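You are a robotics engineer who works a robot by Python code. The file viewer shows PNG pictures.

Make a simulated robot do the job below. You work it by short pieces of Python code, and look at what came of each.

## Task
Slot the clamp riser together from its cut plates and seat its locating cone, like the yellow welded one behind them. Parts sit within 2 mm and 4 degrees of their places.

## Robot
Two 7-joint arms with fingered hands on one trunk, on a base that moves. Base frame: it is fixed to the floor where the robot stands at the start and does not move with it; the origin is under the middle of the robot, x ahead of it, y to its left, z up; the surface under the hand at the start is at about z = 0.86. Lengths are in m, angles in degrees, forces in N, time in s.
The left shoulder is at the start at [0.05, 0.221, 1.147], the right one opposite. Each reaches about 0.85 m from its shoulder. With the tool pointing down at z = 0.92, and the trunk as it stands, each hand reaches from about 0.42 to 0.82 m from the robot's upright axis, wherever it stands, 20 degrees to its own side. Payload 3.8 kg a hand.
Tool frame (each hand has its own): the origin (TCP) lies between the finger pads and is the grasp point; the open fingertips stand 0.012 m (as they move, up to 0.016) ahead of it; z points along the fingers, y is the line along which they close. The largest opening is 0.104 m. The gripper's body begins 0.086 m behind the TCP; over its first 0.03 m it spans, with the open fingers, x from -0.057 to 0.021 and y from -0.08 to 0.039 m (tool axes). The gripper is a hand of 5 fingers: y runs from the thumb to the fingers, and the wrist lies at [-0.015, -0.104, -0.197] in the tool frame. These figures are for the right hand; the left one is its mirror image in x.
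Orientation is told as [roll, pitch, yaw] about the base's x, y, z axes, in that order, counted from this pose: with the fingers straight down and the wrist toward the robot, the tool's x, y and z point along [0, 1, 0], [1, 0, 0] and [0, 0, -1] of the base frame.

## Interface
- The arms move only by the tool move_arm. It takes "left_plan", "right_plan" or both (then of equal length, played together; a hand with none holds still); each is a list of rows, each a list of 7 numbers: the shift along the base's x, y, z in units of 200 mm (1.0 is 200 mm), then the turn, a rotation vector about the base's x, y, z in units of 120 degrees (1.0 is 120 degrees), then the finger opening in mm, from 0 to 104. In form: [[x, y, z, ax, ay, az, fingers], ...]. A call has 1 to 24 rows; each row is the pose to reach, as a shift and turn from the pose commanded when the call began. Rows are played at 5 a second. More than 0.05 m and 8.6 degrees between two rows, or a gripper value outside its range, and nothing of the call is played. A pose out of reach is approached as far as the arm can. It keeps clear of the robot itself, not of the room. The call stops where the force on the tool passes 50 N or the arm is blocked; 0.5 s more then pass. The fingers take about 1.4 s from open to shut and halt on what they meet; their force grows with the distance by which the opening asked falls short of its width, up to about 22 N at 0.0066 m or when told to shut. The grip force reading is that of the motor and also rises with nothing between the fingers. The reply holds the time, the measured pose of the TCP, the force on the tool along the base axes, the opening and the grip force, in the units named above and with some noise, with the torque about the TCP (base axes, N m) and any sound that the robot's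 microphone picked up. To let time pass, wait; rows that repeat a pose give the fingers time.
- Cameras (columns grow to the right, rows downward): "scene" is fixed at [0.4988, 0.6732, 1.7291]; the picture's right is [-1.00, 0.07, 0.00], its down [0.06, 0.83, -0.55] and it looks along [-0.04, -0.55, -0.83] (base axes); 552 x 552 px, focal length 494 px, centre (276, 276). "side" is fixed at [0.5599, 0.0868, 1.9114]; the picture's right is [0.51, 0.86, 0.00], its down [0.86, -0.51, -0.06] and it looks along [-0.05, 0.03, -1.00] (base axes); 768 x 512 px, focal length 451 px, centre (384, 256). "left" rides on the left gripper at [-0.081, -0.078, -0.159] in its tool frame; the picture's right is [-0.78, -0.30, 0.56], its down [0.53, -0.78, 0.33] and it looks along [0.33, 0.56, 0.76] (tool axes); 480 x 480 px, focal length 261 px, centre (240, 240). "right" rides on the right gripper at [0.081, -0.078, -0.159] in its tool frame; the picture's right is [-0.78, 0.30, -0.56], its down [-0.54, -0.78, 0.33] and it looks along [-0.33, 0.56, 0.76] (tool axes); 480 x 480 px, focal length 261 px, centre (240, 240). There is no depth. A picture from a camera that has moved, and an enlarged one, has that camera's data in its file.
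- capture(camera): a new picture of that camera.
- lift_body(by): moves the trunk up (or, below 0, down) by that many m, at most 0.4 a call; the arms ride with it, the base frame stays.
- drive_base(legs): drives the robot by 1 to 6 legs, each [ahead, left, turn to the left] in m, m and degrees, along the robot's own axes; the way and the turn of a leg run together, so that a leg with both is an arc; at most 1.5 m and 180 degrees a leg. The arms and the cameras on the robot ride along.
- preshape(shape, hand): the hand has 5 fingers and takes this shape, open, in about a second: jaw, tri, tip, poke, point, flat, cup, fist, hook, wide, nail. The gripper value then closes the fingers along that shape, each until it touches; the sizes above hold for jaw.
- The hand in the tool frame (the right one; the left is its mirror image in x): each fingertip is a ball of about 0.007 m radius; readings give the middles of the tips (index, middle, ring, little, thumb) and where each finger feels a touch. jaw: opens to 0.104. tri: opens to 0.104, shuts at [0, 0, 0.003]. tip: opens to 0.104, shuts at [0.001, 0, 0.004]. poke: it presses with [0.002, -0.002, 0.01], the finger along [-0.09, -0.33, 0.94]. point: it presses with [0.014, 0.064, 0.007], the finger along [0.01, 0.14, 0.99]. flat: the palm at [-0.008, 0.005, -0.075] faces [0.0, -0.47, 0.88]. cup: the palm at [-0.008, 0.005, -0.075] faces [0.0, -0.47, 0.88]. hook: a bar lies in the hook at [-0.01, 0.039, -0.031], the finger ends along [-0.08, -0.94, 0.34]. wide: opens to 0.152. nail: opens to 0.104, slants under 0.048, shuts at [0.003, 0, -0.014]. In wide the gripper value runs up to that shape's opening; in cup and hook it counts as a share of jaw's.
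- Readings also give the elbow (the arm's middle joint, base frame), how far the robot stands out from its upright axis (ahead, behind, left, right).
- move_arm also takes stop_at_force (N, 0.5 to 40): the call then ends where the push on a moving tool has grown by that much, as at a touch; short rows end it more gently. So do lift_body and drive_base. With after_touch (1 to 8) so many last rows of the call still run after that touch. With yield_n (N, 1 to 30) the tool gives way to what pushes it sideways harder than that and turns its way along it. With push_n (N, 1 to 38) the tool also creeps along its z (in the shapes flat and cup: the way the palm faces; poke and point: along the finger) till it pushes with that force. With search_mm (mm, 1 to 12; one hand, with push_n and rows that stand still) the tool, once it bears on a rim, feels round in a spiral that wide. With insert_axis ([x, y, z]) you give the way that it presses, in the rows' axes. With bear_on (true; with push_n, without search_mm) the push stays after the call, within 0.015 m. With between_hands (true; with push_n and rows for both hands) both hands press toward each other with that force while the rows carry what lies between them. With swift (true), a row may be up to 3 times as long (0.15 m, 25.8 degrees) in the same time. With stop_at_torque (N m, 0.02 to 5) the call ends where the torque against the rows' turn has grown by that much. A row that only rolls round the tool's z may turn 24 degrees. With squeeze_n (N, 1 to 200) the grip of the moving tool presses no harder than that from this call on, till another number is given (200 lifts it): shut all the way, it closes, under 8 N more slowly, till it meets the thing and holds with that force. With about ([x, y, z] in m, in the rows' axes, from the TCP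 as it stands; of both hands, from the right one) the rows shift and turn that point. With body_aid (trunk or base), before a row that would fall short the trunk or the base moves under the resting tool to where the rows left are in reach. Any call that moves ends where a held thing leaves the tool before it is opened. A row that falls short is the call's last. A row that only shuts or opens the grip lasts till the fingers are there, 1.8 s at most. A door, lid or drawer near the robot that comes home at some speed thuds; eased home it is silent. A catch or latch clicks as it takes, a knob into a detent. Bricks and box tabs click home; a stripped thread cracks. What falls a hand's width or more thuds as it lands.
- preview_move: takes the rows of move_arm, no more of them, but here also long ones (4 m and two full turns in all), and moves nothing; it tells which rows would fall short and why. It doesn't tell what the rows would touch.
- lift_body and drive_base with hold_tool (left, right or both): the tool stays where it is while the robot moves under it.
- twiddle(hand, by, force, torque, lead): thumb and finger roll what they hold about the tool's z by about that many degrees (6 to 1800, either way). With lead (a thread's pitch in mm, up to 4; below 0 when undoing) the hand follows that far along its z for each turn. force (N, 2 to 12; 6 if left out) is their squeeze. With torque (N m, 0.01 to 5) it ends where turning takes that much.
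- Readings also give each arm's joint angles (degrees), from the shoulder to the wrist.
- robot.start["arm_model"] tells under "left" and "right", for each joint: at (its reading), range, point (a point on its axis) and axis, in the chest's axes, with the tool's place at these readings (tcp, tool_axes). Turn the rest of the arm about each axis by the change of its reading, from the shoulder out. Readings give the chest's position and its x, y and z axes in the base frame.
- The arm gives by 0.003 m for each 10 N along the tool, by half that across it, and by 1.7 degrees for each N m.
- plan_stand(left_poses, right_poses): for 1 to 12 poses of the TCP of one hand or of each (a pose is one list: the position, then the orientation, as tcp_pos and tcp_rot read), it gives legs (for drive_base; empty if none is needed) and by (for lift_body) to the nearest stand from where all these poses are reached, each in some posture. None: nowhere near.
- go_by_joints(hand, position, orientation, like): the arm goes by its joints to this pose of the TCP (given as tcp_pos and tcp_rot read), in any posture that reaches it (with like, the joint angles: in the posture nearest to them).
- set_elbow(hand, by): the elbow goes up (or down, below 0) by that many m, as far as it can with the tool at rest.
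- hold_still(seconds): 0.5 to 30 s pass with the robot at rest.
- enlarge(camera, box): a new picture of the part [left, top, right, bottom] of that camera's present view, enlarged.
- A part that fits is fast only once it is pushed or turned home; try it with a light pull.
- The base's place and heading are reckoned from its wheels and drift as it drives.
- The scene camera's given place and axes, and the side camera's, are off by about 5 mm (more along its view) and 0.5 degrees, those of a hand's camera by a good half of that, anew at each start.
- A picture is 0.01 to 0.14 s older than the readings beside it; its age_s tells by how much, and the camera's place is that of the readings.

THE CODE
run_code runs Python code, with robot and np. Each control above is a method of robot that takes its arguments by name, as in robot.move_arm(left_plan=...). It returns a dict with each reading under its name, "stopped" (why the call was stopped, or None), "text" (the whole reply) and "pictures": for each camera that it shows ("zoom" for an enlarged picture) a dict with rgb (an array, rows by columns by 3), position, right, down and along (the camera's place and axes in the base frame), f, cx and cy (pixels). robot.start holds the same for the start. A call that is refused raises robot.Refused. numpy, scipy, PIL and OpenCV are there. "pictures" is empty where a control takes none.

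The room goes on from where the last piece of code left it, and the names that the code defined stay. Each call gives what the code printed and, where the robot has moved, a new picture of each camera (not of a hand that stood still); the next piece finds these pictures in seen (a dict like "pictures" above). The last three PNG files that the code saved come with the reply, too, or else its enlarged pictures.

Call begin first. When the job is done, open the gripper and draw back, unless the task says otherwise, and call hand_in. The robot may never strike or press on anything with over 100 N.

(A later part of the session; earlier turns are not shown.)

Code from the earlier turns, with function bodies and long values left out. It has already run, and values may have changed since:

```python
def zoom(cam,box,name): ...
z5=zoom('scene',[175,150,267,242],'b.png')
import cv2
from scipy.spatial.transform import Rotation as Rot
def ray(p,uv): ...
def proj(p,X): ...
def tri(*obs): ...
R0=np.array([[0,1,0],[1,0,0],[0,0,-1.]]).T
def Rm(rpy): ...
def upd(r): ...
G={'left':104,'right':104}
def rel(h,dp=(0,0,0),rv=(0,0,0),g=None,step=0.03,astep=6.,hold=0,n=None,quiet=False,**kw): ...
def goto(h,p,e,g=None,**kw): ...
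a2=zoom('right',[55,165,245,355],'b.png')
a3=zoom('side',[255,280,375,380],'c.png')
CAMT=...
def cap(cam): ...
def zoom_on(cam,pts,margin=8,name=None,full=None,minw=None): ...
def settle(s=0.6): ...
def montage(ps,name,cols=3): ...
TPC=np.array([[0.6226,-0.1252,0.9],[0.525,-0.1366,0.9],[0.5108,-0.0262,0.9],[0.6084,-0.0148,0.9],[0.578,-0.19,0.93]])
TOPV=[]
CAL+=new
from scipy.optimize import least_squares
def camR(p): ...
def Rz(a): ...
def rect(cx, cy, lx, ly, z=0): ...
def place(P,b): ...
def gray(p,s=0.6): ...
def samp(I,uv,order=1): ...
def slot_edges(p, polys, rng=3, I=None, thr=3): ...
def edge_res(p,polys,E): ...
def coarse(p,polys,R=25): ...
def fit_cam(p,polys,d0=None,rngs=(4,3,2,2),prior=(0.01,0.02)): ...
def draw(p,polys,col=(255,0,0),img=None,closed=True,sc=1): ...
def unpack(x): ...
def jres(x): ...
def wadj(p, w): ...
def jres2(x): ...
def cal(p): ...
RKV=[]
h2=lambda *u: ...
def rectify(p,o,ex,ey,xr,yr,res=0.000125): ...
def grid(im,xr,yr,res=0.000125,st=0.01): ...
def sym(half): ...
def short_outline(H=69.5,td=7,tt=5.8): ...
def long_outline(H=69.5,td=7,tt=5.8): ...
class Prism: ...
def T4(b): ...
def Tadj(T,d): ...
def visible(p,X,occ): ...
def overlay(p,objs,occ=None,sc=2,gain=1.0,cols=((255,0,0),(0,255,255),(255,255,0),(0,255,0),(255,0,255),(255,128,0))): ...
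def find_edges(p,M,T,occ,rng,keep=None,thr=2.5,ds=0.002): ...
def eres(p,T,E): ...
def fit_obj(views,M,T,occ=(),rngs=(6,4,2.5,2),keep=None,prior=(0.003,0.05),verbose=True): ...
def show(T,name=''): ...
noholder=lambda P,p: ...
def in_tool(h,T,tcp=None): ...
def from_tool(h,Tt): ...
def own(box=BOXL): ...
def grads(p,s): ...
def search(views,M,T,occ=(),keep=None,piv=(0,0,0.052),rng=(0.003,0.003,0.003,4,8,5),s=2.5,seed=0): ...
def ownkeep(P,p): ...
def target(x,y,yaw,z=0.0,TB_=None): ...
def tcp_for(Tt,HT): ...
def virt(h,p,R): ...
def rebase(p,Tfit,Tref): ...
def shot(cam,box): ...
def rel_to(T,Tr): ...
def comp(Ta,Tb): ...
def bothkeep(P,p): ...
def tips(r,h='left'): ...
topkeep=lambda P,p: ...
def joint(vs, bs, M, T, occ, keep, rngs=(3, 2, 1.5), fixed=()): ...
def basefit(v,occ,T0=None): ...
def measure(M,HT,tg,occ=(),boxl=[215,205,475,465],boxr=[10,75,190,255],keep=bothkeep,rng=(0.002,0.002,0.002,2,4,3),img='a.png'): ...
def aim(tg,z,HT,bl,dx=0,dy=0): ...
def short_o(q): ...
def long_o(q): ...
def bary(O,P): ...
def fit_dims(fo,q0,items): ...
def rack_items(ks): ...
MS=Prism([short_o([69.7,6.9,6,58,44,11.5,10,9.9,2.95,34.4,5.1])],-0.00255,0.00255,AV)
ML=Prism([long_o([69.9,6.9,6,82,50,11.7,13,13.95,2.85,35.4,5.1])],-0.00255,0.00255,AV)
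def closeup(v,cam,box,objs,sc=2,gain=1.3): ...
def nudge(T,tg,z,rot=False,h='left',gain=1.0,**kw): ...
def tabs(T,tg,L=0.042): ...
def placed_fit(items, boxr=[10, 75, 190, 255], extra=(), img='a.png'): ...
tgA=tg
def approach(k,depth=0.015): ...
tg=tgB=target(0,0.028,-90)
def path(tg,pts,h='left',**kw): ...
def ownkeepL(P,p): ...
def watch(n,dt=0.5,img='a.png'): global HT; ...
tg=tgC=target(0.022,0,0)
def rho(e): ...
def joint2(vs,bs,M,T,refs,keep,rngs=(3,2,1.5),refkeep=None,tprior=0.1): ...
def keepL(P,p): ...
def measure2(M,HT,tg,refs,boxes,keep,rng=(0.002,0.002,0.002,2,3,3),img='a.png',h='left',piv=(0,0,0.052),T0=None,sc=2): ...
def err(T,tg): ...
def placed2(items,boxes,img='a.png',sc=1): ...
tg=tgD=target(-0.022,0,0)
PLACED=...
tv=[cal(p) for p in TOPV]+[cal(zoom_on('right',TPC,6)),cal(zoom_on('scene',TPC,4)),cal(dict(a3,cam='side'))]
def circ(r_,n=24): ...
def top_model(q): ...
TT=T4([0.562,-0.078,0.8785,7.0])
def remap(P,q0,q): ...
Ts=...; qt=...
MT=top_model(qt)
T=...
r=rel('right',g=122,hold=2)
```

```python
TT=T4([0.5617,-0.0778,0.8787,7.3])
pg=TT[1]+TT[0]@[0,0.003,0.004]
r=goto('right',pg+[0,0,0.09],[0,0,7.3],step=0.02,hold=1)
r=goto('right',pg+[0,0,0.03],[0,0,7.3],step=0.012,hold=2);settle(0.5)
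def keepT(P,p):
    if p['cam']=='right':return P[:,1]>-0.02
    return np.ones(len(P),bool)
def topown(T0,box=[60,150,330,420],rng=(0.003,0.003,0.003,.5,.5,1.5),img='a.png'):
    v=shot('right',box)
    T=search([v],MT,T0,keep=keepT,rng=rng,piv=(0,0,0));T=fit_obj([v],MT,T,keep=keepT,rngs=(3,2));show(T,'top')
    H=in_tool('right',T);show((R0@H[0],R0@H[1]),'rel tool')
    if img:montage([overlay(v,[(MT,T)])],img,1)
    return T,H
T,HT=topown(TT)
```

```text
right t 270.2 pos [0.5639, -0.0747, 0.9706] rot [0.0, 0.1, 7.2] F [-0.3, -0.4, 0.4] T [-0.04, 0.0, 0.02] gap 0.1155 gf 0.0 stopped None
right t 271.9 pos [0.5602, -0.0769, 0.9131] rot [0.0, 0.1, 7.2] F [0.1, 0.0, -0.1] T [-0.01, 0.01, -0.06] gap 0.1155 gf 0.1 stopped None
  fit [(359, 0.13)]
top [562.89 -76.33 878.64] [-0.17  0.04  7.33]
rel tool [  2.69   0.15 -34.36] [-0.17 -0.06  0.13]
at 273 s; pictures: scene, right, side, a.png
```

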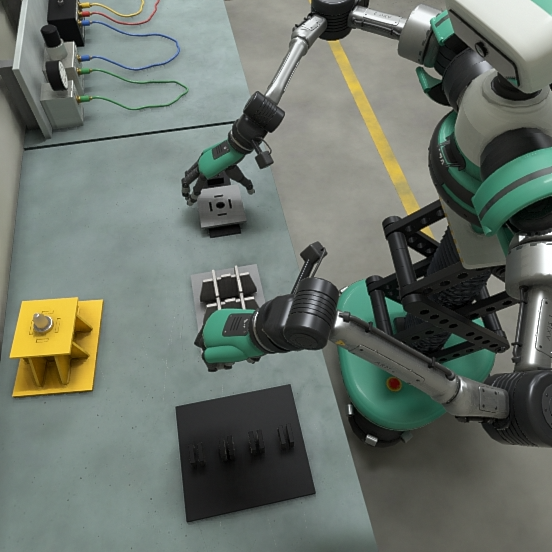

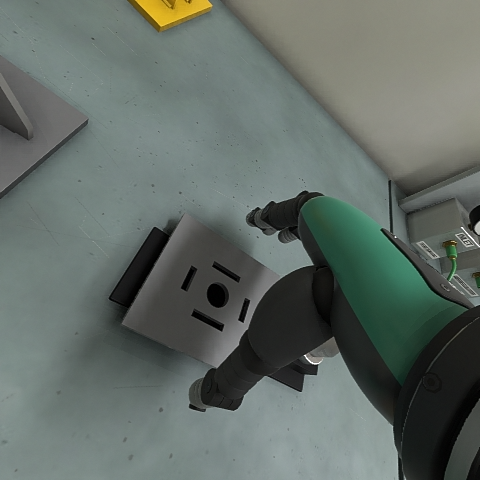

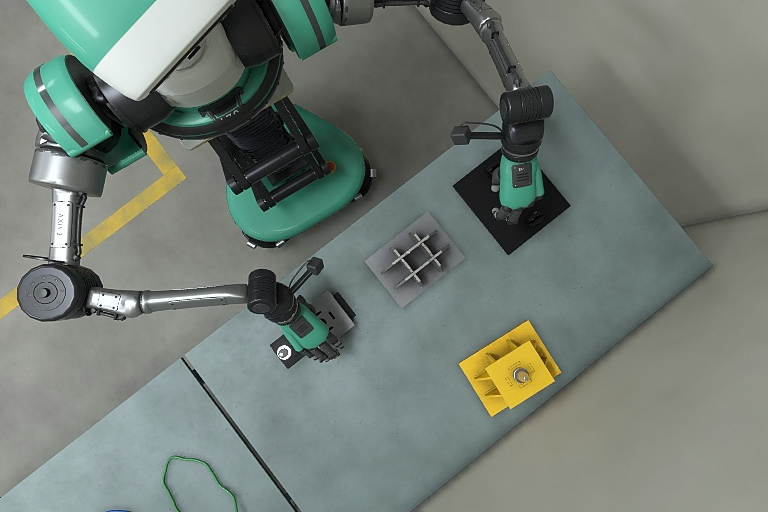

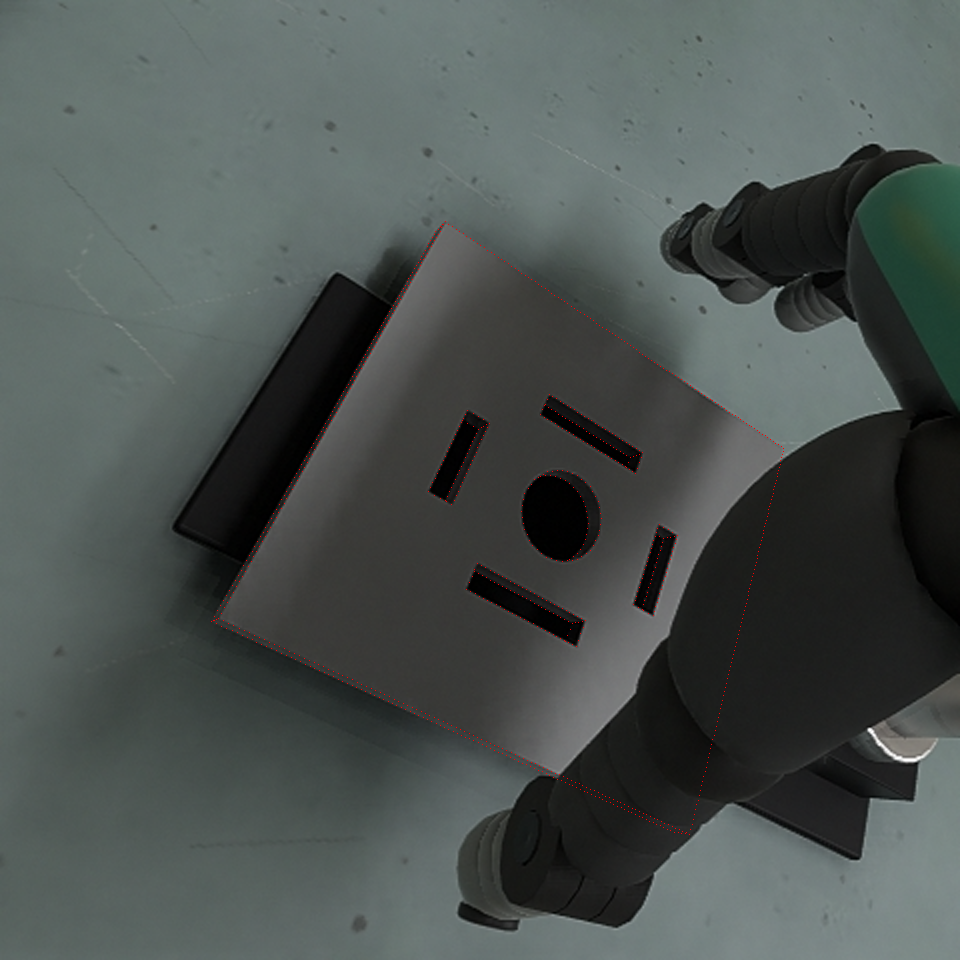

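```python
for h in('right','left'):
    L=[p for p in CAL+TOPV+RKV if p['cam']==h]
    O=np.array([p['tcp'][1].T@(p['position']-p['tcp'][0]) for p in L])*1000
    print(h,O.mean(0),O.std(0));print(O.round(1))
    Rs=Rot.from_matrix([p['tcp'][1].T@camR(p) for p in L]);m=Rs.mean();print((Rs*m.inv()).as_rotvec(degrees=True).std(0))
    CAMT[h]['Rm']=m.as_matrix();CAMT[h]['pm']=O.mean(0)/1000
```

```text
right [  80.6764  -77.8318 -159.478 ] [0.5728 0.9914 0.9499]
[[  80.   -78.3 -159. ]
 [  81.2  -78.  -159.9]
 [  80.   -78.7 -159.7]
 [  81.1  -77.8 -160.6]
 [  81.7  -75.5 -158.8]
 [  80.5  -77.9 -158.8]
 [  80.6  -77.4 -158. ]
 [  80.3  -79.  -161. ]]
[0.0753 0.078  0.0801]
left [ -81.4427  -78.3201 -159.7309] [0.6013 0.8606 0.8368]
[[ -81.5  -78.8 -159. ]
 [ -82.1  -77.3 -159.5]
 [ -80.7  -79.9 -160.4]
 [ -80.7  -78.  -160.2]
 [ -81.8  -77.8 -160.1]
 [ -81.6  -78.  -159.7]
 [ -80.8  -79.3 -158. ]
 [ -82.3  -77.5 -160.9]]
[0.0745 0.0651 0.0458]
at 273 s; pictures: none, as the robot has not moved
```

```python
CAMT['right']['pm']=np.array([0.081,-0.078,-0.1593]);CAMT['left']['pm']=np.array([-0.081,-0.078,-0.1593])
def shot(cam,box):
    z=dict(robot.enlarge(camera=cam,box=box)['pictures']['zoom'],cam=cam)
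    if cam in('left','right'):
        R=camR(z)@CAMT[cam]['Rm'].T;z['tcp']=(z['position']-R@CAMT[cam]['pm'],R)
    return cal(z)
def topown(T0,box=[100,180,340,420],rng=(0.003,0.003,0.003,.5,.5,1.5),img='a.png',sc=2):
    v=shot('right',box)
    T=search([v],MT,T0,keep=keepT,rng=rng,piv=(0,0,0));T=fit_obj([v],MT,T,keep=keepT,rngs=(3,2));show(T,'top')
    H=in_tool('right',T,v['tcp']);show((R0@H[0],R0@H[1]),'rel tool')
    if img:montage([overlay(v,[(MT,T)],sc=sc)],img,1)
    return T,H
T,HT=topown(TT,img=None)
want=np.array([0,-0.003,-0.0042])
d=R0@HT[1]-want
r=rel('right',Rz(7.3)@[d[0],d[1],d[2]+0.012],n=4,hold=1,stop_at_force=4)
T,HT=topown(TT,img=None);d=R0@HT[1]-want
r=rel('right',Rz(7.3)@d,n=5,hold=2,stop_at_force=4);settle(0.5)
T,HT=topown(TT)
q=zoom('scene',[175,150,267,242],'b.png')
```

```text
fit [(359, 0.12)]
top [562.85 -76.27 878.7 ] [-0.03  0.12  7.31]
rel tool [  1.83  -0.78 -34.39] [-0.17 -0.11  0.17]
right t 278.0 pos [0.5608, -0.0743, 0.8944] rot [0.0, 0.1, 7.2] F [-0.8, 0.4, 1.0] T [0.0, 0.02, -0.02] gap 0.1155 gf 0.0 stopped None
  fit [(367, 0.14)]
top [561.64 -78.67 879.98] [0.21 0.16 7.33]
rel tool [  0.79  -3.38 -15.95] [ 0.1  -0.01  0.19]
right t 281.1 pos [0.5617, -0.073, 0.8836] rot [0.0, 0.1, 7.2] F [-0.2, 0.0, 0.2] T [-0.01, -0.01, 0.02] gap 0.1155 gf 0.0 stopped None
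  fit [(357, 0.15)]
top [560.35 -77.69 880.31] [0.32 0.28 7.25]
rel tool [-0.2  -4.56 -4.02] [0.18 0.08 0.16]
at 284 s; pictures: scene, right, side, a.png, b.png
```

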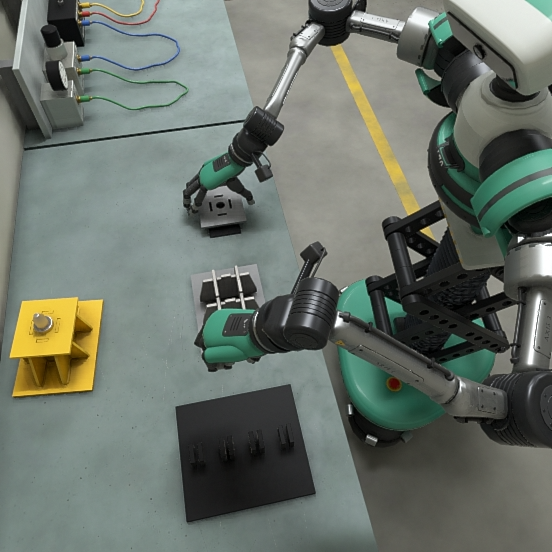

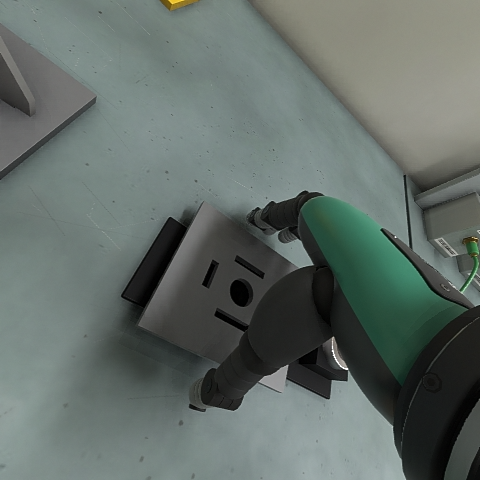

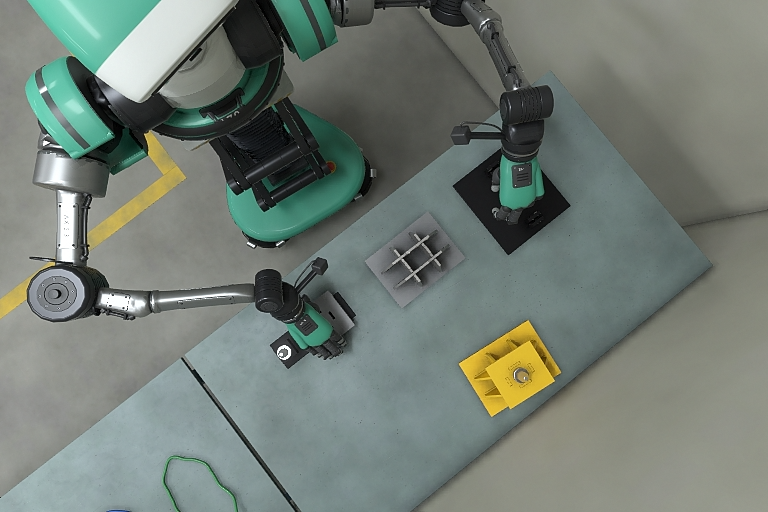

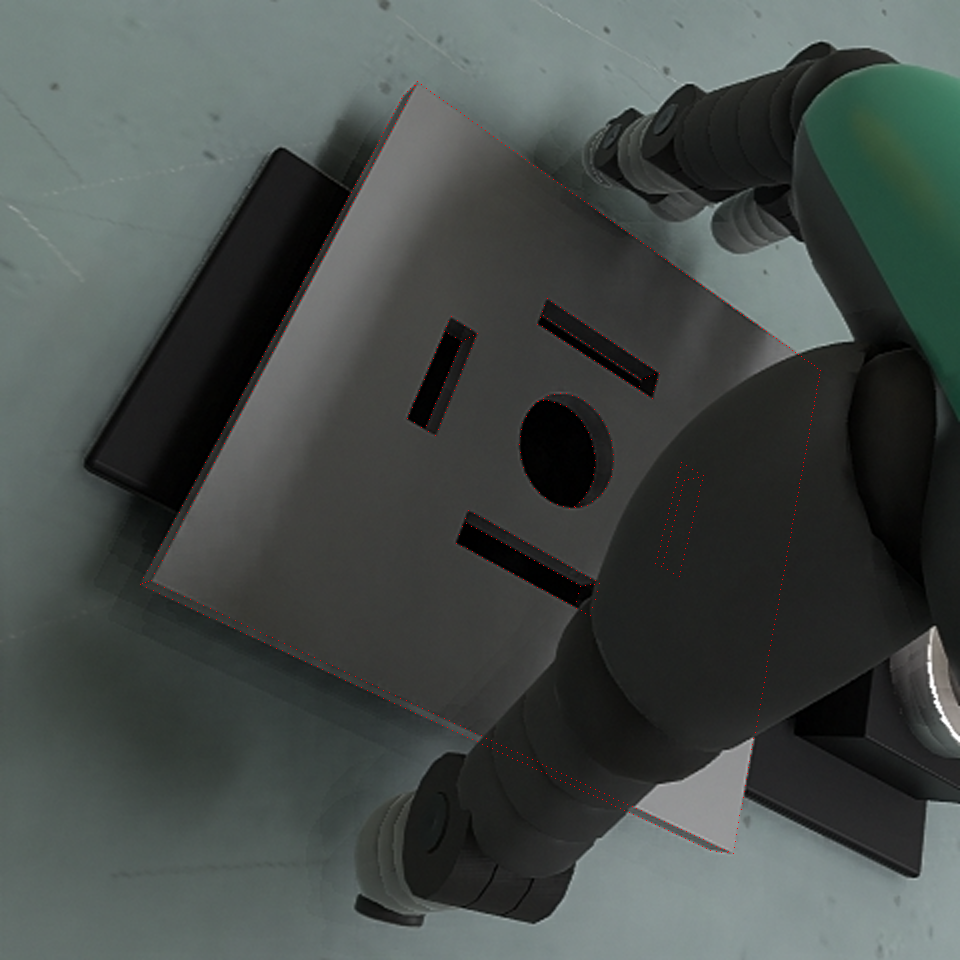

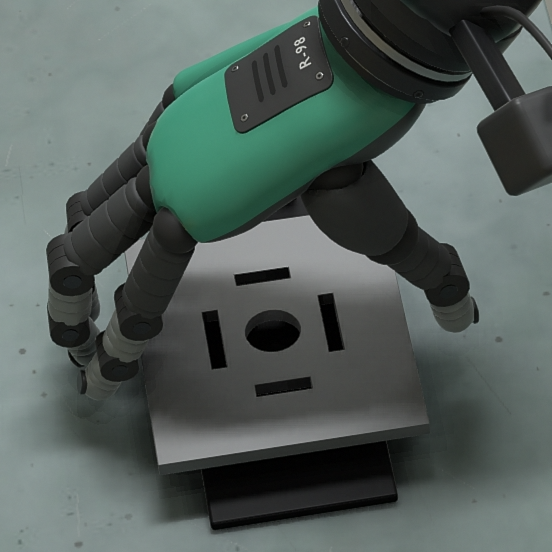

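```python
r=rel('right',g=106,hold=2);print(r['right_fingertips'])
r=rel('right',g=88,hold=4,squeeze_n=14);print(r['right_fingertips'],r.get('right_touch'))
r=settle(1.0);print(r['right_fingertips'],r.get('right_touch'),r['right_mean force'],r['right_gripper_force'])
T,HT=topown(TT,sc=1)
q=zoom('scene',[175,150,267,242],'b.png')
```

```text
right t 287.7 pos [0.5617, -0.0729, 0.8836] rot [0.0, 0.1, 7.2] F [0.4, 0.5, 0.0] T [0.0, -0.02, 0.01] gap 0.1056 gf 0.0 stopped None
[[0.0056, 0.0605, 0.0024], [-0.0113, 0.0604, 0.0034], [-0.0273, 0.0617, 0.0006], [-0.0428, 0.0573, -0.0199], [0.0006, -0.0603, 0.0012]]
right t 289.1 pos [0.5611, -0.0731, 0.8849] rot [0.1, 0.0, 7.2] F [0.5, -0.8, 2.2] T [0.04, 0.02, -0.01] gap 0.0962 gf 14.4 stopped None
[[0.006, 0.0557, 0.0037], [-0.0108, 0.0544, 0.0048], [-0.0279, 0.0538, 0.0013], [-0.0422, 0.0499, -0.0163], [0.0, -0.0575, 0.0021]] [[0.0059, 0.0487, -0.0015], [-0.0115, 0.049, 0.0038], [-0.0284, 0.0494, 0.0007], None, [-0.0001, -0.0514, -0.0013]]
[[0.006, 0.0557, 0.0037], [-0.0108, 0.0544, 0.0048], [-0.0276, 0.0538, 0.0001], [-0.0422, 0.0499, -0.0163], [0.0, -0.0575, 0.0021]] [[0.006, 0.0501, -0.0019], [-0.0113, 0.0495, 0.0033], [-0.0287, 0.049, 0.0003], None, [-0.0003, -0.0513, -0.001]] [0.03, -0.19, 2.86] 13.9
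  fit [(354, 0.15)]
top [560.51 -78.47 879.73] [0.15 0.24 6.91]
rel tool [-0.96 -4.89 -5.28] [-0.01  0.14 -0.19]
at 290 s; pictures: scene, right, side, a.png, b.png
```

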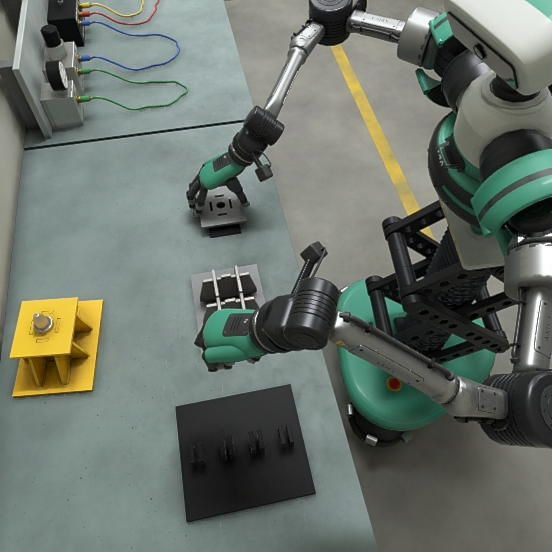

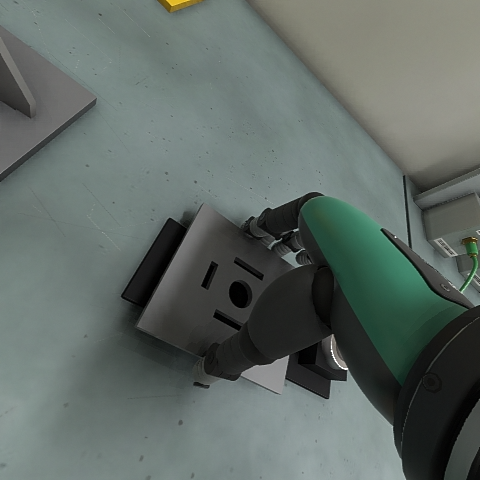

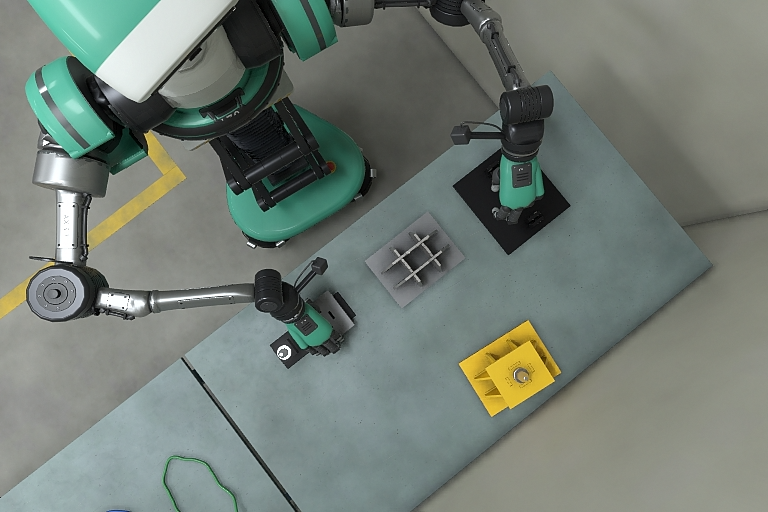

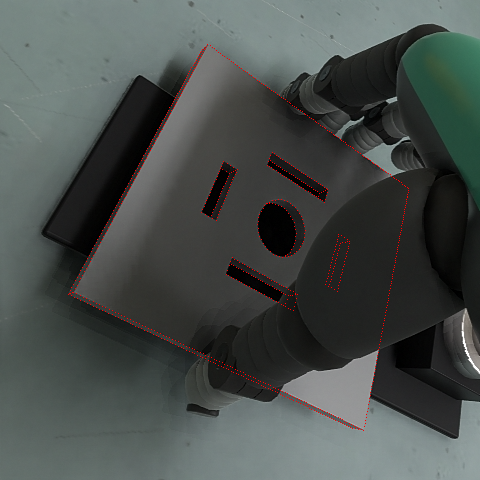

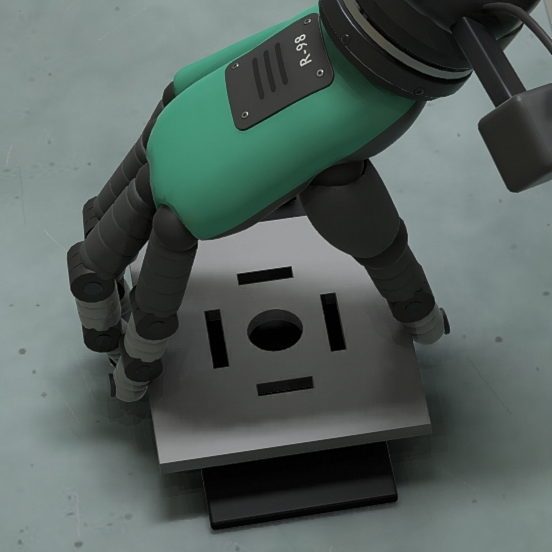

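```python
def tipsR(r):
    f=np.array(r['right_fingertips'])*1000
    print(r['t'],'gf',r['right_gripper_force'],'gap',r['right_finger_gap'],f[[0,1,2,4]].tolist(),'touch',[None if t is None else round(t[2]*1000,1) for t in (r.get('right_touch') or [])],r.get('right_mean force'))
r=rel('right',[0,0,0.008],n=5,hold=2);tipsR(r)
for i in range(3):
    r=settle(1.0);tipsR(r)
    T,HT=topown(from_tool('right',HT),rng=(0.003,0.003,0.003,4,3,3),sc=1)
```

```text
right t 292.0 pos [0.5618, -0.0732, 0.8984] rot [0.3, 0.1, 7.1] F [-1.4, 0.0, 10.3] T [-0.04, 0.19, 0.07] gap 0.0924 gf 12.3 stopped None
292.0 gf 12.3 gap 0.0924 [[6.1000000000000005, 47.800000000000004, 6.0], [-11.0, 49.4, 3.8], [-27.099999999999998, 50.0, 1.2], [-1.8, -43.8, 5.0]] touch [11.1, 12.3, None, None, 10.4] [-0.59, -0.7, 4.13]
293.0 gf 4.1 gap 0.0867 [[5.0, 48.800000000000004, 5.3], [-10.5, 47.300000000000004, 3.9], [-27.3, 50.2, 1.0], [-0.4, -43.5, 4.2]] touch [11.0, None, None, None, 11.6] [-0.85, -0.53, 9.54]
  fit [(321, 0.37)]
top [563.33 -80.71 880.74] [-9.37 -5.85  7.86]
rel tool [ -0.54  -7.36 -16.41] [-9.47 -6.07  0.58]
294.0 gf 0.5 gap 0.086 [[6.2, 51.2, 3.7], [-10.9, 50.1, 3.9], [-28.5, 51.4, 1.8], [-0.8, -48.7, 3.3]] touch [8.4, 8.4, None, None, 9.1] [1.64, 0.16, 7.1]
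  fit [(363, 0.14)]
top [562.01 -80.4  879.55] [0.13 0.19 6.86]
rel tool [ -2.33  -5.49 -15.91] [ 0.03  0.27 -0.33]
295.0 gf 0.2 gap 0.0879 [[6.2, 51.2, 3.7], [-10.9, 51.0, 4.5], [-28.1, 54.1, 1.0], [-0.3, -48.800000000000004, 3.6]] touch [8.9, None, None, None, 10.1] [2.14, -0.02, 5.24]
  fit [(371, 0.14)]
top [562.7  -79.44 879.99] [0.14 0.15 6.84]
rel tool [ -2.38  -5.44 -16.19] [-0.04  0.12 -0.29]
at 295 s; pictures: scene, right, side, a.png
```

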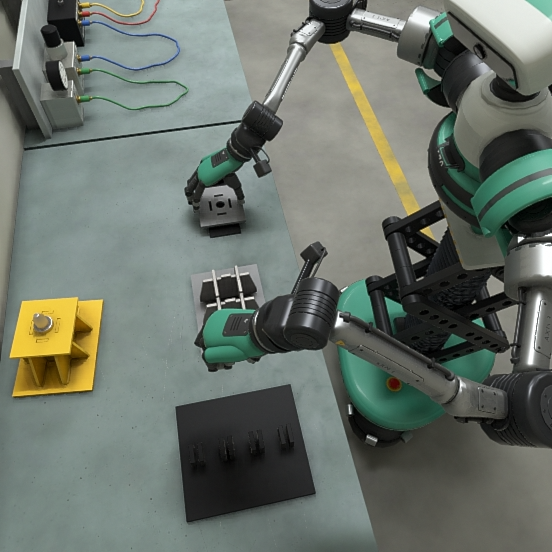

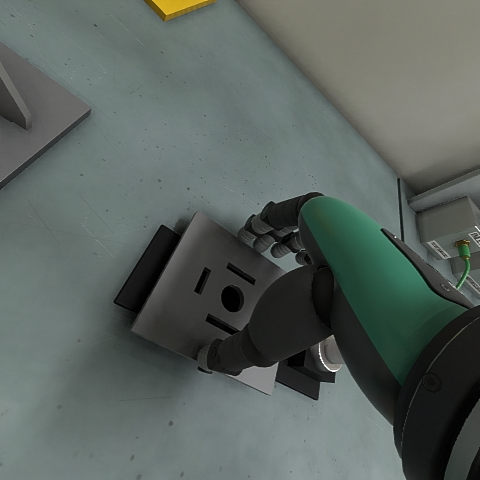

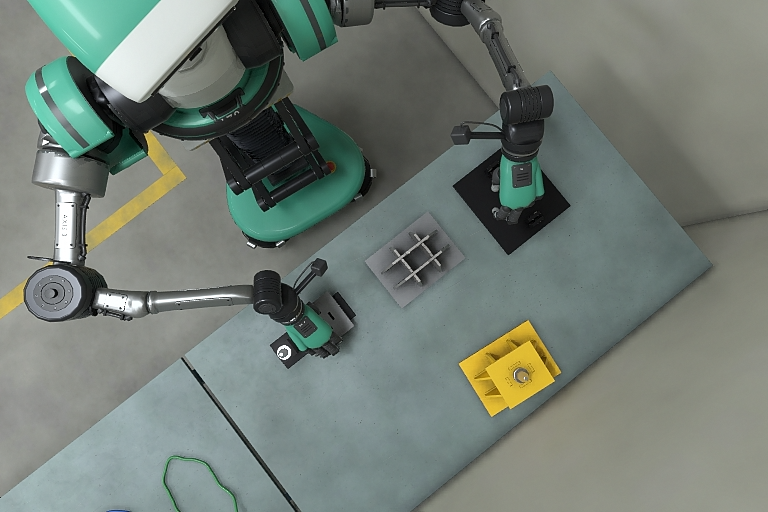

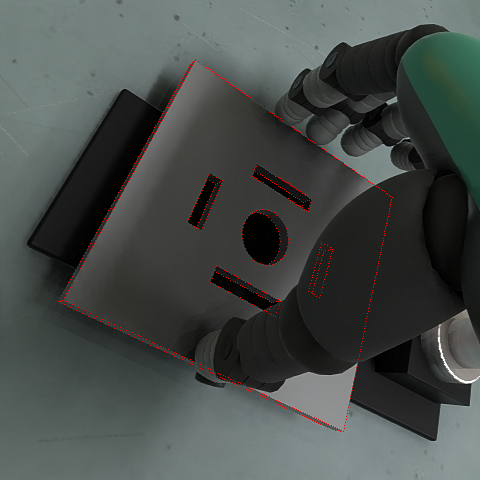

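```python
qg=cal(dict(q,cam='scene'))
Tg=search([qg],MT,TT,rng=(0.003,0.003,0.001,.2,.2,1.5),piv=(0,0,0));Tg=fit_obj([qg],MT,Tg,rngs=(3,2),prior=(0.002,0.002,0.0003,0.001,0.001,0.02));show(Tg)
Rt=Rm([0.1,0,7.2]);pt=Tg[1]-Rz(7.2)@np.array([-0.96,-4.89,-5.28])*1e-3
for nm,uv,xx in [('thumb IP',(421,304),0.009),('thumb tip',(427,326),0.0),('idx DIP',(145,367),0.014),('idx PIP',(150,326),0.016),('idx tip',(130,385),0.006),('mid DIP',(97,337),-0.003),('mid PIP',(91,289),-0.002)]:
    o,d=ray(qg,uv);o=Rt.T@(o-pt);d=Rt.T@d;print(nm,((o+d*(xx-o[0])/d[0])*1000).round(1))
r=rel('right',[0,0,0.004],n=2,hold=1);r=rel('right',g=120,hold=3);tipsR(r)
```

```text
fit [(406, 0.13)]
 [561.12 -76.49 881.  ] [0.15 0.19 6.85]
thumb IP [  9.  -54.7 -18.6]
thumb tip [  0.  -57.6   3.9]
idx DIP [ 14.   48.7 -12.2]
idx PIP [ 16.   44.3 -35.6]
idx tip [ 6.  55.5  5.4]
mid DIP [ -3.   64.3 -13.2]
mid PIP [ -2.   63.  -39.7]
right t 295.8 pos [0.5631, -0.0738, 0.8965] rot [0.2, 0.3, 7.0] F [0.7, -0.6, 0.6] T [0.0, 0.05, -0.02] gap 0.0884 gf 0.9 stopped None
right t 297.4 pos [0.5627, -0.0739, 0.8954] rot [0.2, 0.3, 7.0] F [-0.2, -0.1, 0.2] T [-0.01, -0.02, 0.03] gap 0.1176 gf 0.0 stopped None
297.4 gf 0.0 gap 0.1176 [[5.8, 66.69999999999999, -1.6], [-11.6, 67.3, -0.5], [-28.400000000000002, 66.9, -4.2], [0.5, -66.8, -1.7]] touch [] [-0.05, -0.16, 0.05]
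at 297 s; pictures: scene, right, side
```

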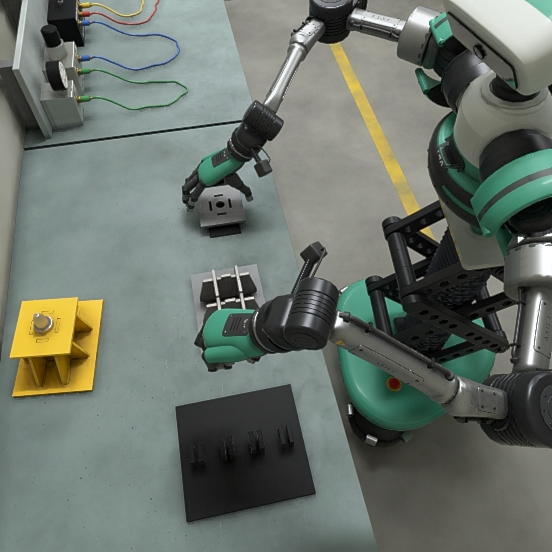

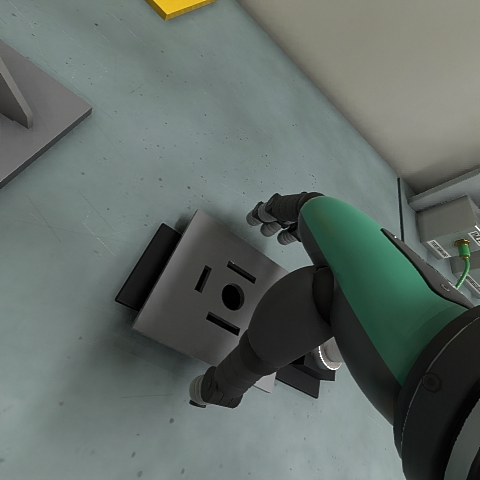

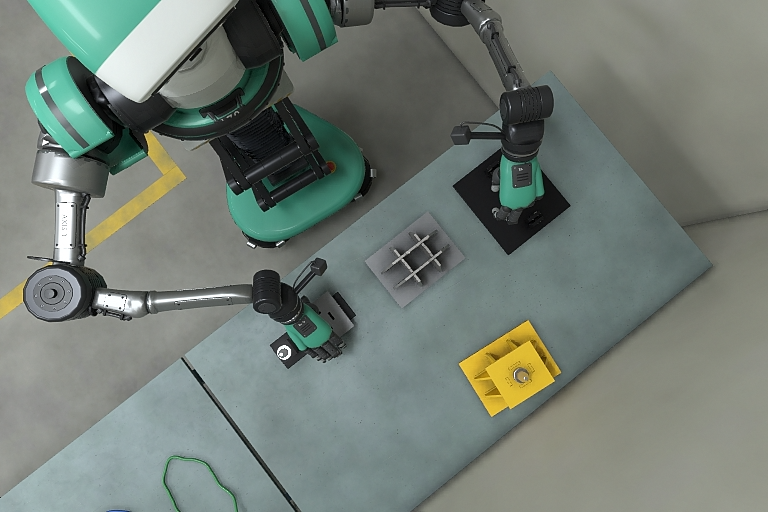

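```python
T,HT=topown(TT,img=None,rng=(0.004,0.004,0.003,.5,.5,1.5))
def go_rel_top(want,pitch=0,dz=0,**kw):
    # put the tool so that the plate origin is at 'want' (in level tool axes)
    Tw=(T[0],T[1]);yaw=Rot.from_matrix(T[0]).as_euler('xyz',degrees=True)[2]
    d=(R0@HT[1]);Rn=(R0@HT[0])
    cur=T[0]@Rn.T@d   # plate origin minus TCP, world
    new=Rz(yaw)@np.array(want)
    Rc=T[0]@HT[0].T;Rw=Rm([0,pitch,yaw])
    return rel('right',cur-new+[0,0,dz],Rot.from_matrix(Rw@Rc.T).as_rotvec(degrees=True),**kw)
want=[0,-0.010,0.002]
r=go_rel_top(want,-1,dz=0.004,n=6,hold=2,stop_at_force=4)
T,HT=topown(TT,img=None,rng=(0.004,0.004,0.003,.5,.5,1.5))
r=go_rel_top(want,-1,n=3,hold=2,stop_at_force=4)
T,HT=topown(TT,sc=1,rng=(0.004,0.004,0.003,.5,.5,1.5))
r=rel('right',g=110,hold=2);tipsR(r)
r=rel('right',g=88,hold=4,squeeze_n=14);tipsR(r);print(r['right_touch'])
r=settle(1.0);tipsR(r)
T,HT=topown(TT,sc=1,rng=(0.004,0.004,0.003,3,3,2))
q=zoom('scene',[175,150,267,242],'b.png')
```

```text
fit [(355, 0.13)]
top [562.78 -80.07 878.72] [0.15 0.07 6.73]
rel tool [ -0.92  -5.33 -16.26] [ 0.08 -0.02 -0.3 ]
right t 299.2 pos [0.5608, -0.0693, 0.8804] rot [-0.1, -0.8, 7.1] F [-0.7, -0.6, 0.0] T [-0.02, 0.03, 0.01] gap 0.1176 gf 0.1 stopped None
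  fit [(339, 0.15)]
top [564.27 -79.99 879.49] [0.19 0.12 6.83]
rel tool [ 1.11 -9.75 -1.32] [ 0.31  0.99 -0.35]
right t 300.4 pos [0.5624, -0.0691, 0.8785] rot [0.0, -0.9, 6.6] F [0.8, -0.2, 0.5] T [-0.03, -0.02, -0.01] gap 0.1176 gf 0.0 stopped None
  fit [(316, 0.15)]
top [561.97 -79.56 879.13] [0.17 0.14 6.77]
rel tool [ -0.32 -10.49   1.33] [0.34 0.96 0.18]
right t 302.2 pos [0.5625, -0.0691, 0.8786] rot [0.0, -0.9, 6.6] F [0.3, -0.3, -1.0] T [0.05, -0.06, -0.01] gap 0.109 gf 0.1 stopped None
302.2 gf 0.1 gap 0.109 [[5.5, 61.9, 1.7], [-11.5, 62.6, 3.5], [-27.900000000000002, 62.6, -2.0], [-0.7, -63.5, -0.4]] touch [] [-0.08, -0.05, 0.04]
right t 303.8 pos [0.5618, -0.0696, 0.88] rot [0.1, -0.9, 6.6] F [-1.5, -0.6, 4.9] T [0.04, 0.3, -0.04] gap 0.0955 gf 14.2 stopped None
303.8 gf 14.2 gap 0.0955 [[5.6, 56.9, 3.2], [-10.8, 54.199999999999996, 3.8], [-28.2, 56.800000000000004, 1.1], [0.0, -57.8, 2.3]] touch [-6.1, -0.1, -0.5, None, -7.2] [-0.33, -0.11, 1.83]
[[0.0071, 0.0518, -0.0061], [-0.0108, 0.0497, -0.0001], [-0.0287, 0.0493, -0.0005], None, [0.0013, -0.049, -0.0072]]
304.8 gf 13.5 gap 0.0975 [[6.2, 57.8, 3.4], [-10.8, 54.199999999999996, 3.8], [-27.099999999999998, 56.099999999999994, 0.1], [-0.7, -57.1, 1.6]] touch [-4.8, 1.2, -0.2, None, -6.5] [-0.99, -0.5, 3.58]
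  fit [(325, 0.16)]
top [563.84 -79.69 879.25] [0.1  0.07 6.37]
rel tool [  0.67 -10.79  -0.27] [ 0.1   1.01 -0.42]
at 305 s; pictures: scene, right, side, a.png, b.png
```

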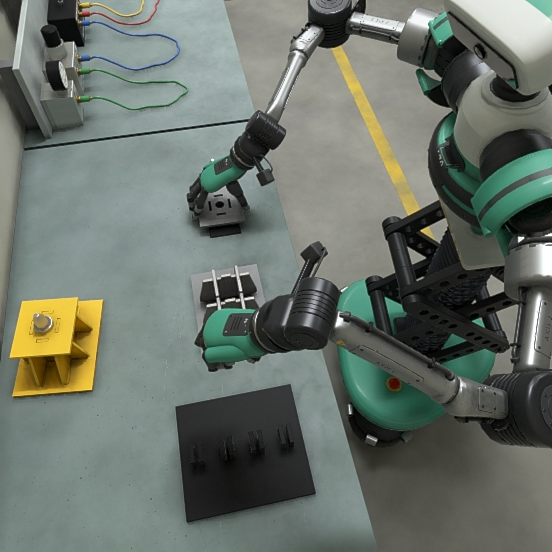

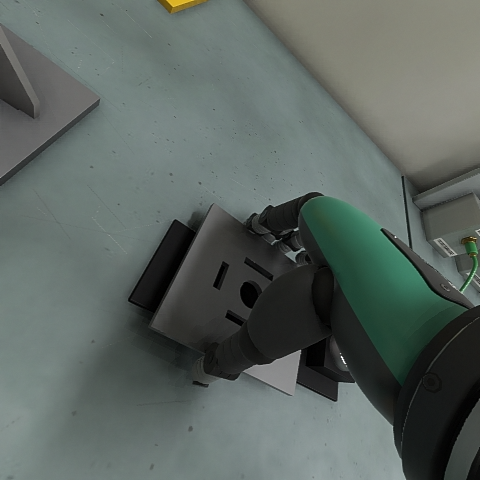

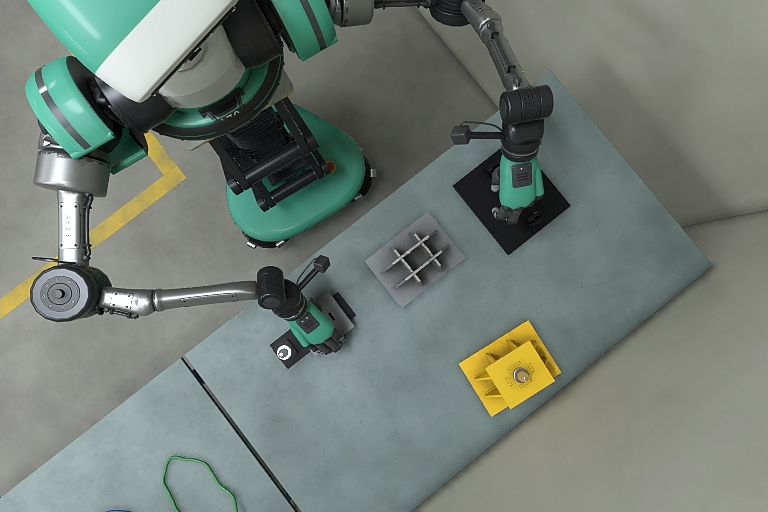

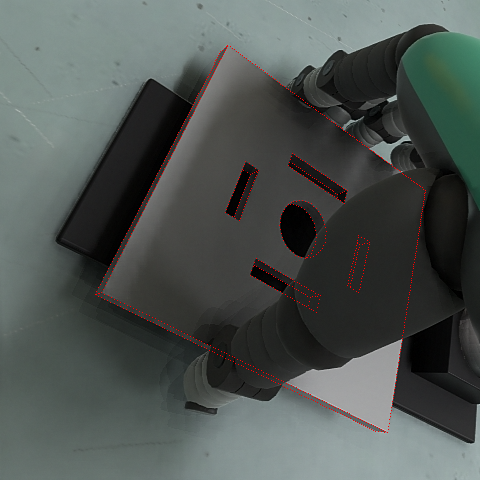

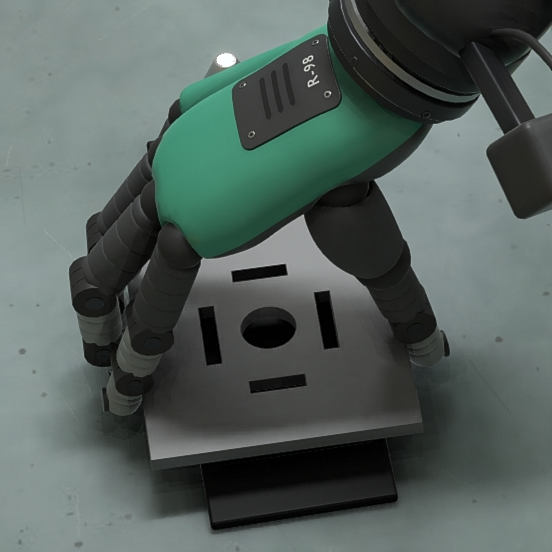

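```python
for i in range(5):
    r=rel('right',[0,0,0.0015],n=1,hold=2,quiet=True);tipsR(r)
    T,HT=topown(from_tool('right',HT),sc=1,rng=(0.003,0.003,0.003,4,4,2))
    if (R0@HT[1])[2]<-0.004:break
```

```text
305.5 gf 13.7 gap 0.0986 [[6.2, 57.8, 3.4], [-10.8, 54.199999999999996, 3.8], [-27.099999999999998, 56.099999999999994, 0.1], [-0.7, -57.1, 1.6]] touch [-4.8, 0.8, -0.3, None, -5.3] [-0.33, -0.31, 2.06]
  fit [(320, 0.15)]
top [564.07 -78.41 878.8 ] [0.17 0.09 6.29]
rel tool [  0.32 -10.87  -1.04] [ 0.09  0.99 -0.41]
306.2 gf 14.1 gap 0.0985 [[6.2, 57.8, 3.4], [-10.8, 54.199999999999996, 3.8], [-27.099999999999998, 56.099999999999994, 0.1], [0.9, -57.2, 2.4]] touch [-5.3, 1.5, 0.5, None, -5.8] [-0.11, 0.72, 0.08]
  fit [(323, 0.15)]
top [563.07 -80.11 878.95] [ 0.09 -0.2   5.84]
rel tool [  0.24 -10.54  -1.5 ] [ 0.13  0.72 -0.73]
307.3 gf 14.4 gap 0.0991 [[5.8, 56.9, 3.4], [-10.0, 54.1, 4.6], [-28.6, 54.4, 0.6], [-0.2, -56.9, 2.1]] touch [-4.0, 1.5, 0.4, None, -4.5] [-0.04, -0.01, -1.09]
  fit [(332, 0.15)]
top [563.03 -80.63 879.56] [ 0.1  -0.39  5.86]
rel tool [ -0.24 -10.44  -2.63] [ 0.17  0.53 -0.67]
307.9 gf 14.2 gap 0.0984 [[6.8999999999999995, 57.6, 2.6], [-10.0, 54.1, 4.6], [-27.900000000000002, 54.9, 0.1], [-0.2, -56.9, 2.1]] touch [-4.1, 1.8, 0.6, None, -3.1] [1.17, 0.95, -0.73]
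  fit [(330, 0.16)]
top [563.47 -79.63 879.92] [ 0.15 -1.51  6.35]
rel tool [ -0.08 -10.63  -3.53] [ 0.25 -0.51 -0.25]
308.8 gf 13.7 gap 0.0977 [[5.8, 54.4, 4.2], [-10.0, 54.1, 4.6], [-26.4, 54.1, 0.0], [-0.2, -56.9, 2.1]] touch [2.0, 4.6, 2.2, None, 0.1] [1.26, 0.76, 1.06]
  fit [(342, 0.13)]
top [562.   -80.56 878.52] [0.16 0.33 6.52]
rel tool [ -1.43 -10.94  -7.35] [ 0.28  1.4  -0.25]
at 309 s; pictures: scene, right, side, a.png
```

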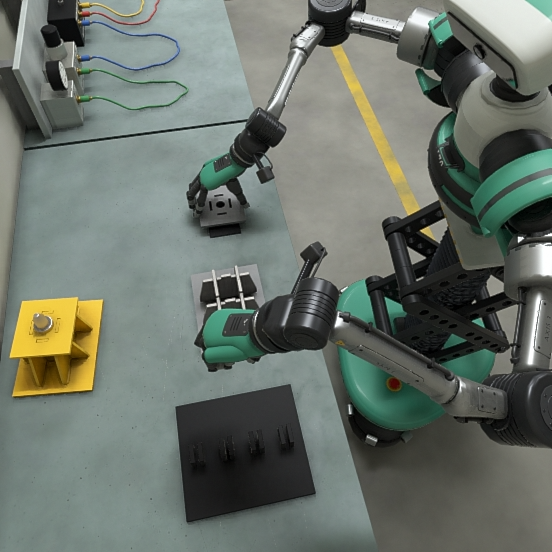

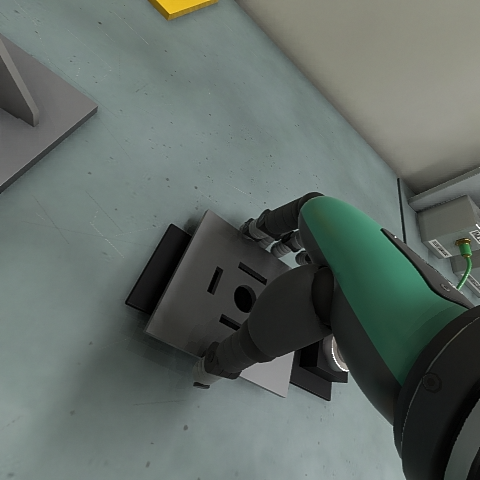

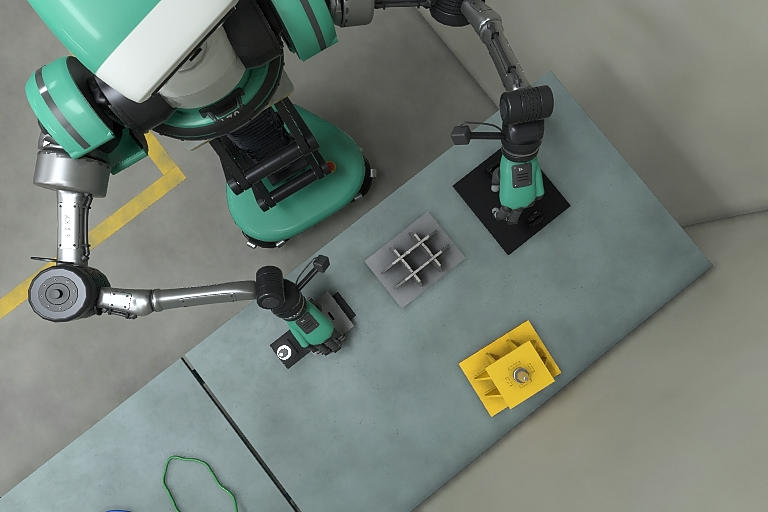

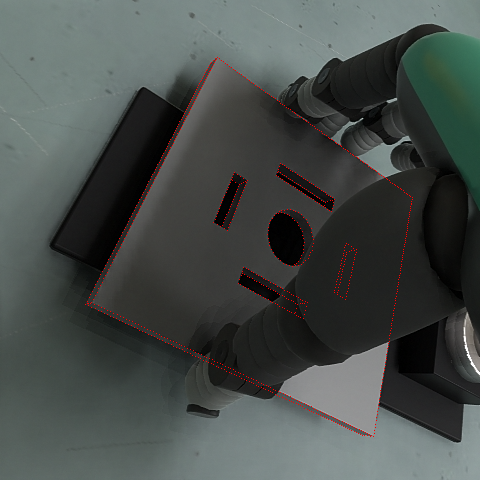

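```python
r=rel('right',g=120,hold=3);tipsR(r)
r=rel('right',[0,0,0.05],step=0.01,hold=0)
r=upd(robot.preshape(shape='tri',hand='right'));G['right']=104
r=goto('right',[0.575,-0.06,0.96],[0,0,6.5],g=38,hold=4);tipsR(r)
hs=shot('scene',[165,130,257,222]);hr=shot('right',[150,190,330,370])
hl=cal(zoom_on('left',[[0.5,-0.14,0.86],[0.62,-0.02,0.86],[0.5,-0.02,0.89],[0.62,-0.14,0.89]],3)) if proj(cap('left'),np.array([0.56,-0.08,0.87]))[0]<470 else hr
montage([cv2.resize(np.clip(v['rgb']*1.8,0,255).astype(np.uint8),(900,900),interpolation=cv2.INTER_CUBIC) for v in(hs,hr)],'a.png',2)
montage([np.clip((np.asarray(v['rgb'])/255.)**0.45*255,0,255).astype(np.uint8) for v in(tv[0],tv[1],tv[4],tv[5])],'b.png',2)
```

```text
right t 311.0 pos [0.5615, -0.0688, 0.8859] rot [-0.1, -1.2, 6.6] F [0.3, -0.2, -0.8] T [-0.02, 0.01, 0.01] gap 0.1203 gf 0.1 stopped None
311.0 gf 0.1 gap 0.1203 [[5.7, 66.3, -2.4], [-10.5, 67.10000000000001, 0.0], [-28.7, 67.7, -4.7], [-0.5, -66.8, -3.5]] touch [] [0.53, -0.06, 0.39]
right t 312.4 pos [0.5621, -0.0698, 0.937] rot [-0.1, -1.2, 6.6] F [0.2, -0.1, 0.1] T [0.0, 0.0, -0.01] gap 0.1203 gf 0.0 stopped None
right t 314.8 pos [0.575, -0.0591, 0.9584] rot [0.2, 0.0, 6.6] F [0.6, 0.3, -0.9] T [-0.01, 0.01, 0.02] gap 0.0424 gf 2.1 stopped None
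314.8 gf 2.1 gap 0.0424 [[8.7, 29.2, 3.9], [-9.700000000000001, 28.299999999999997, 4.2], [-25.0, -7.4, -55.199999999999996], [-0.2, -28.1, 3.1]] touch [] [-0.34, 0.09, -0.03]
at 315 s; pictures: scene, right, side, a.png, b.png
```

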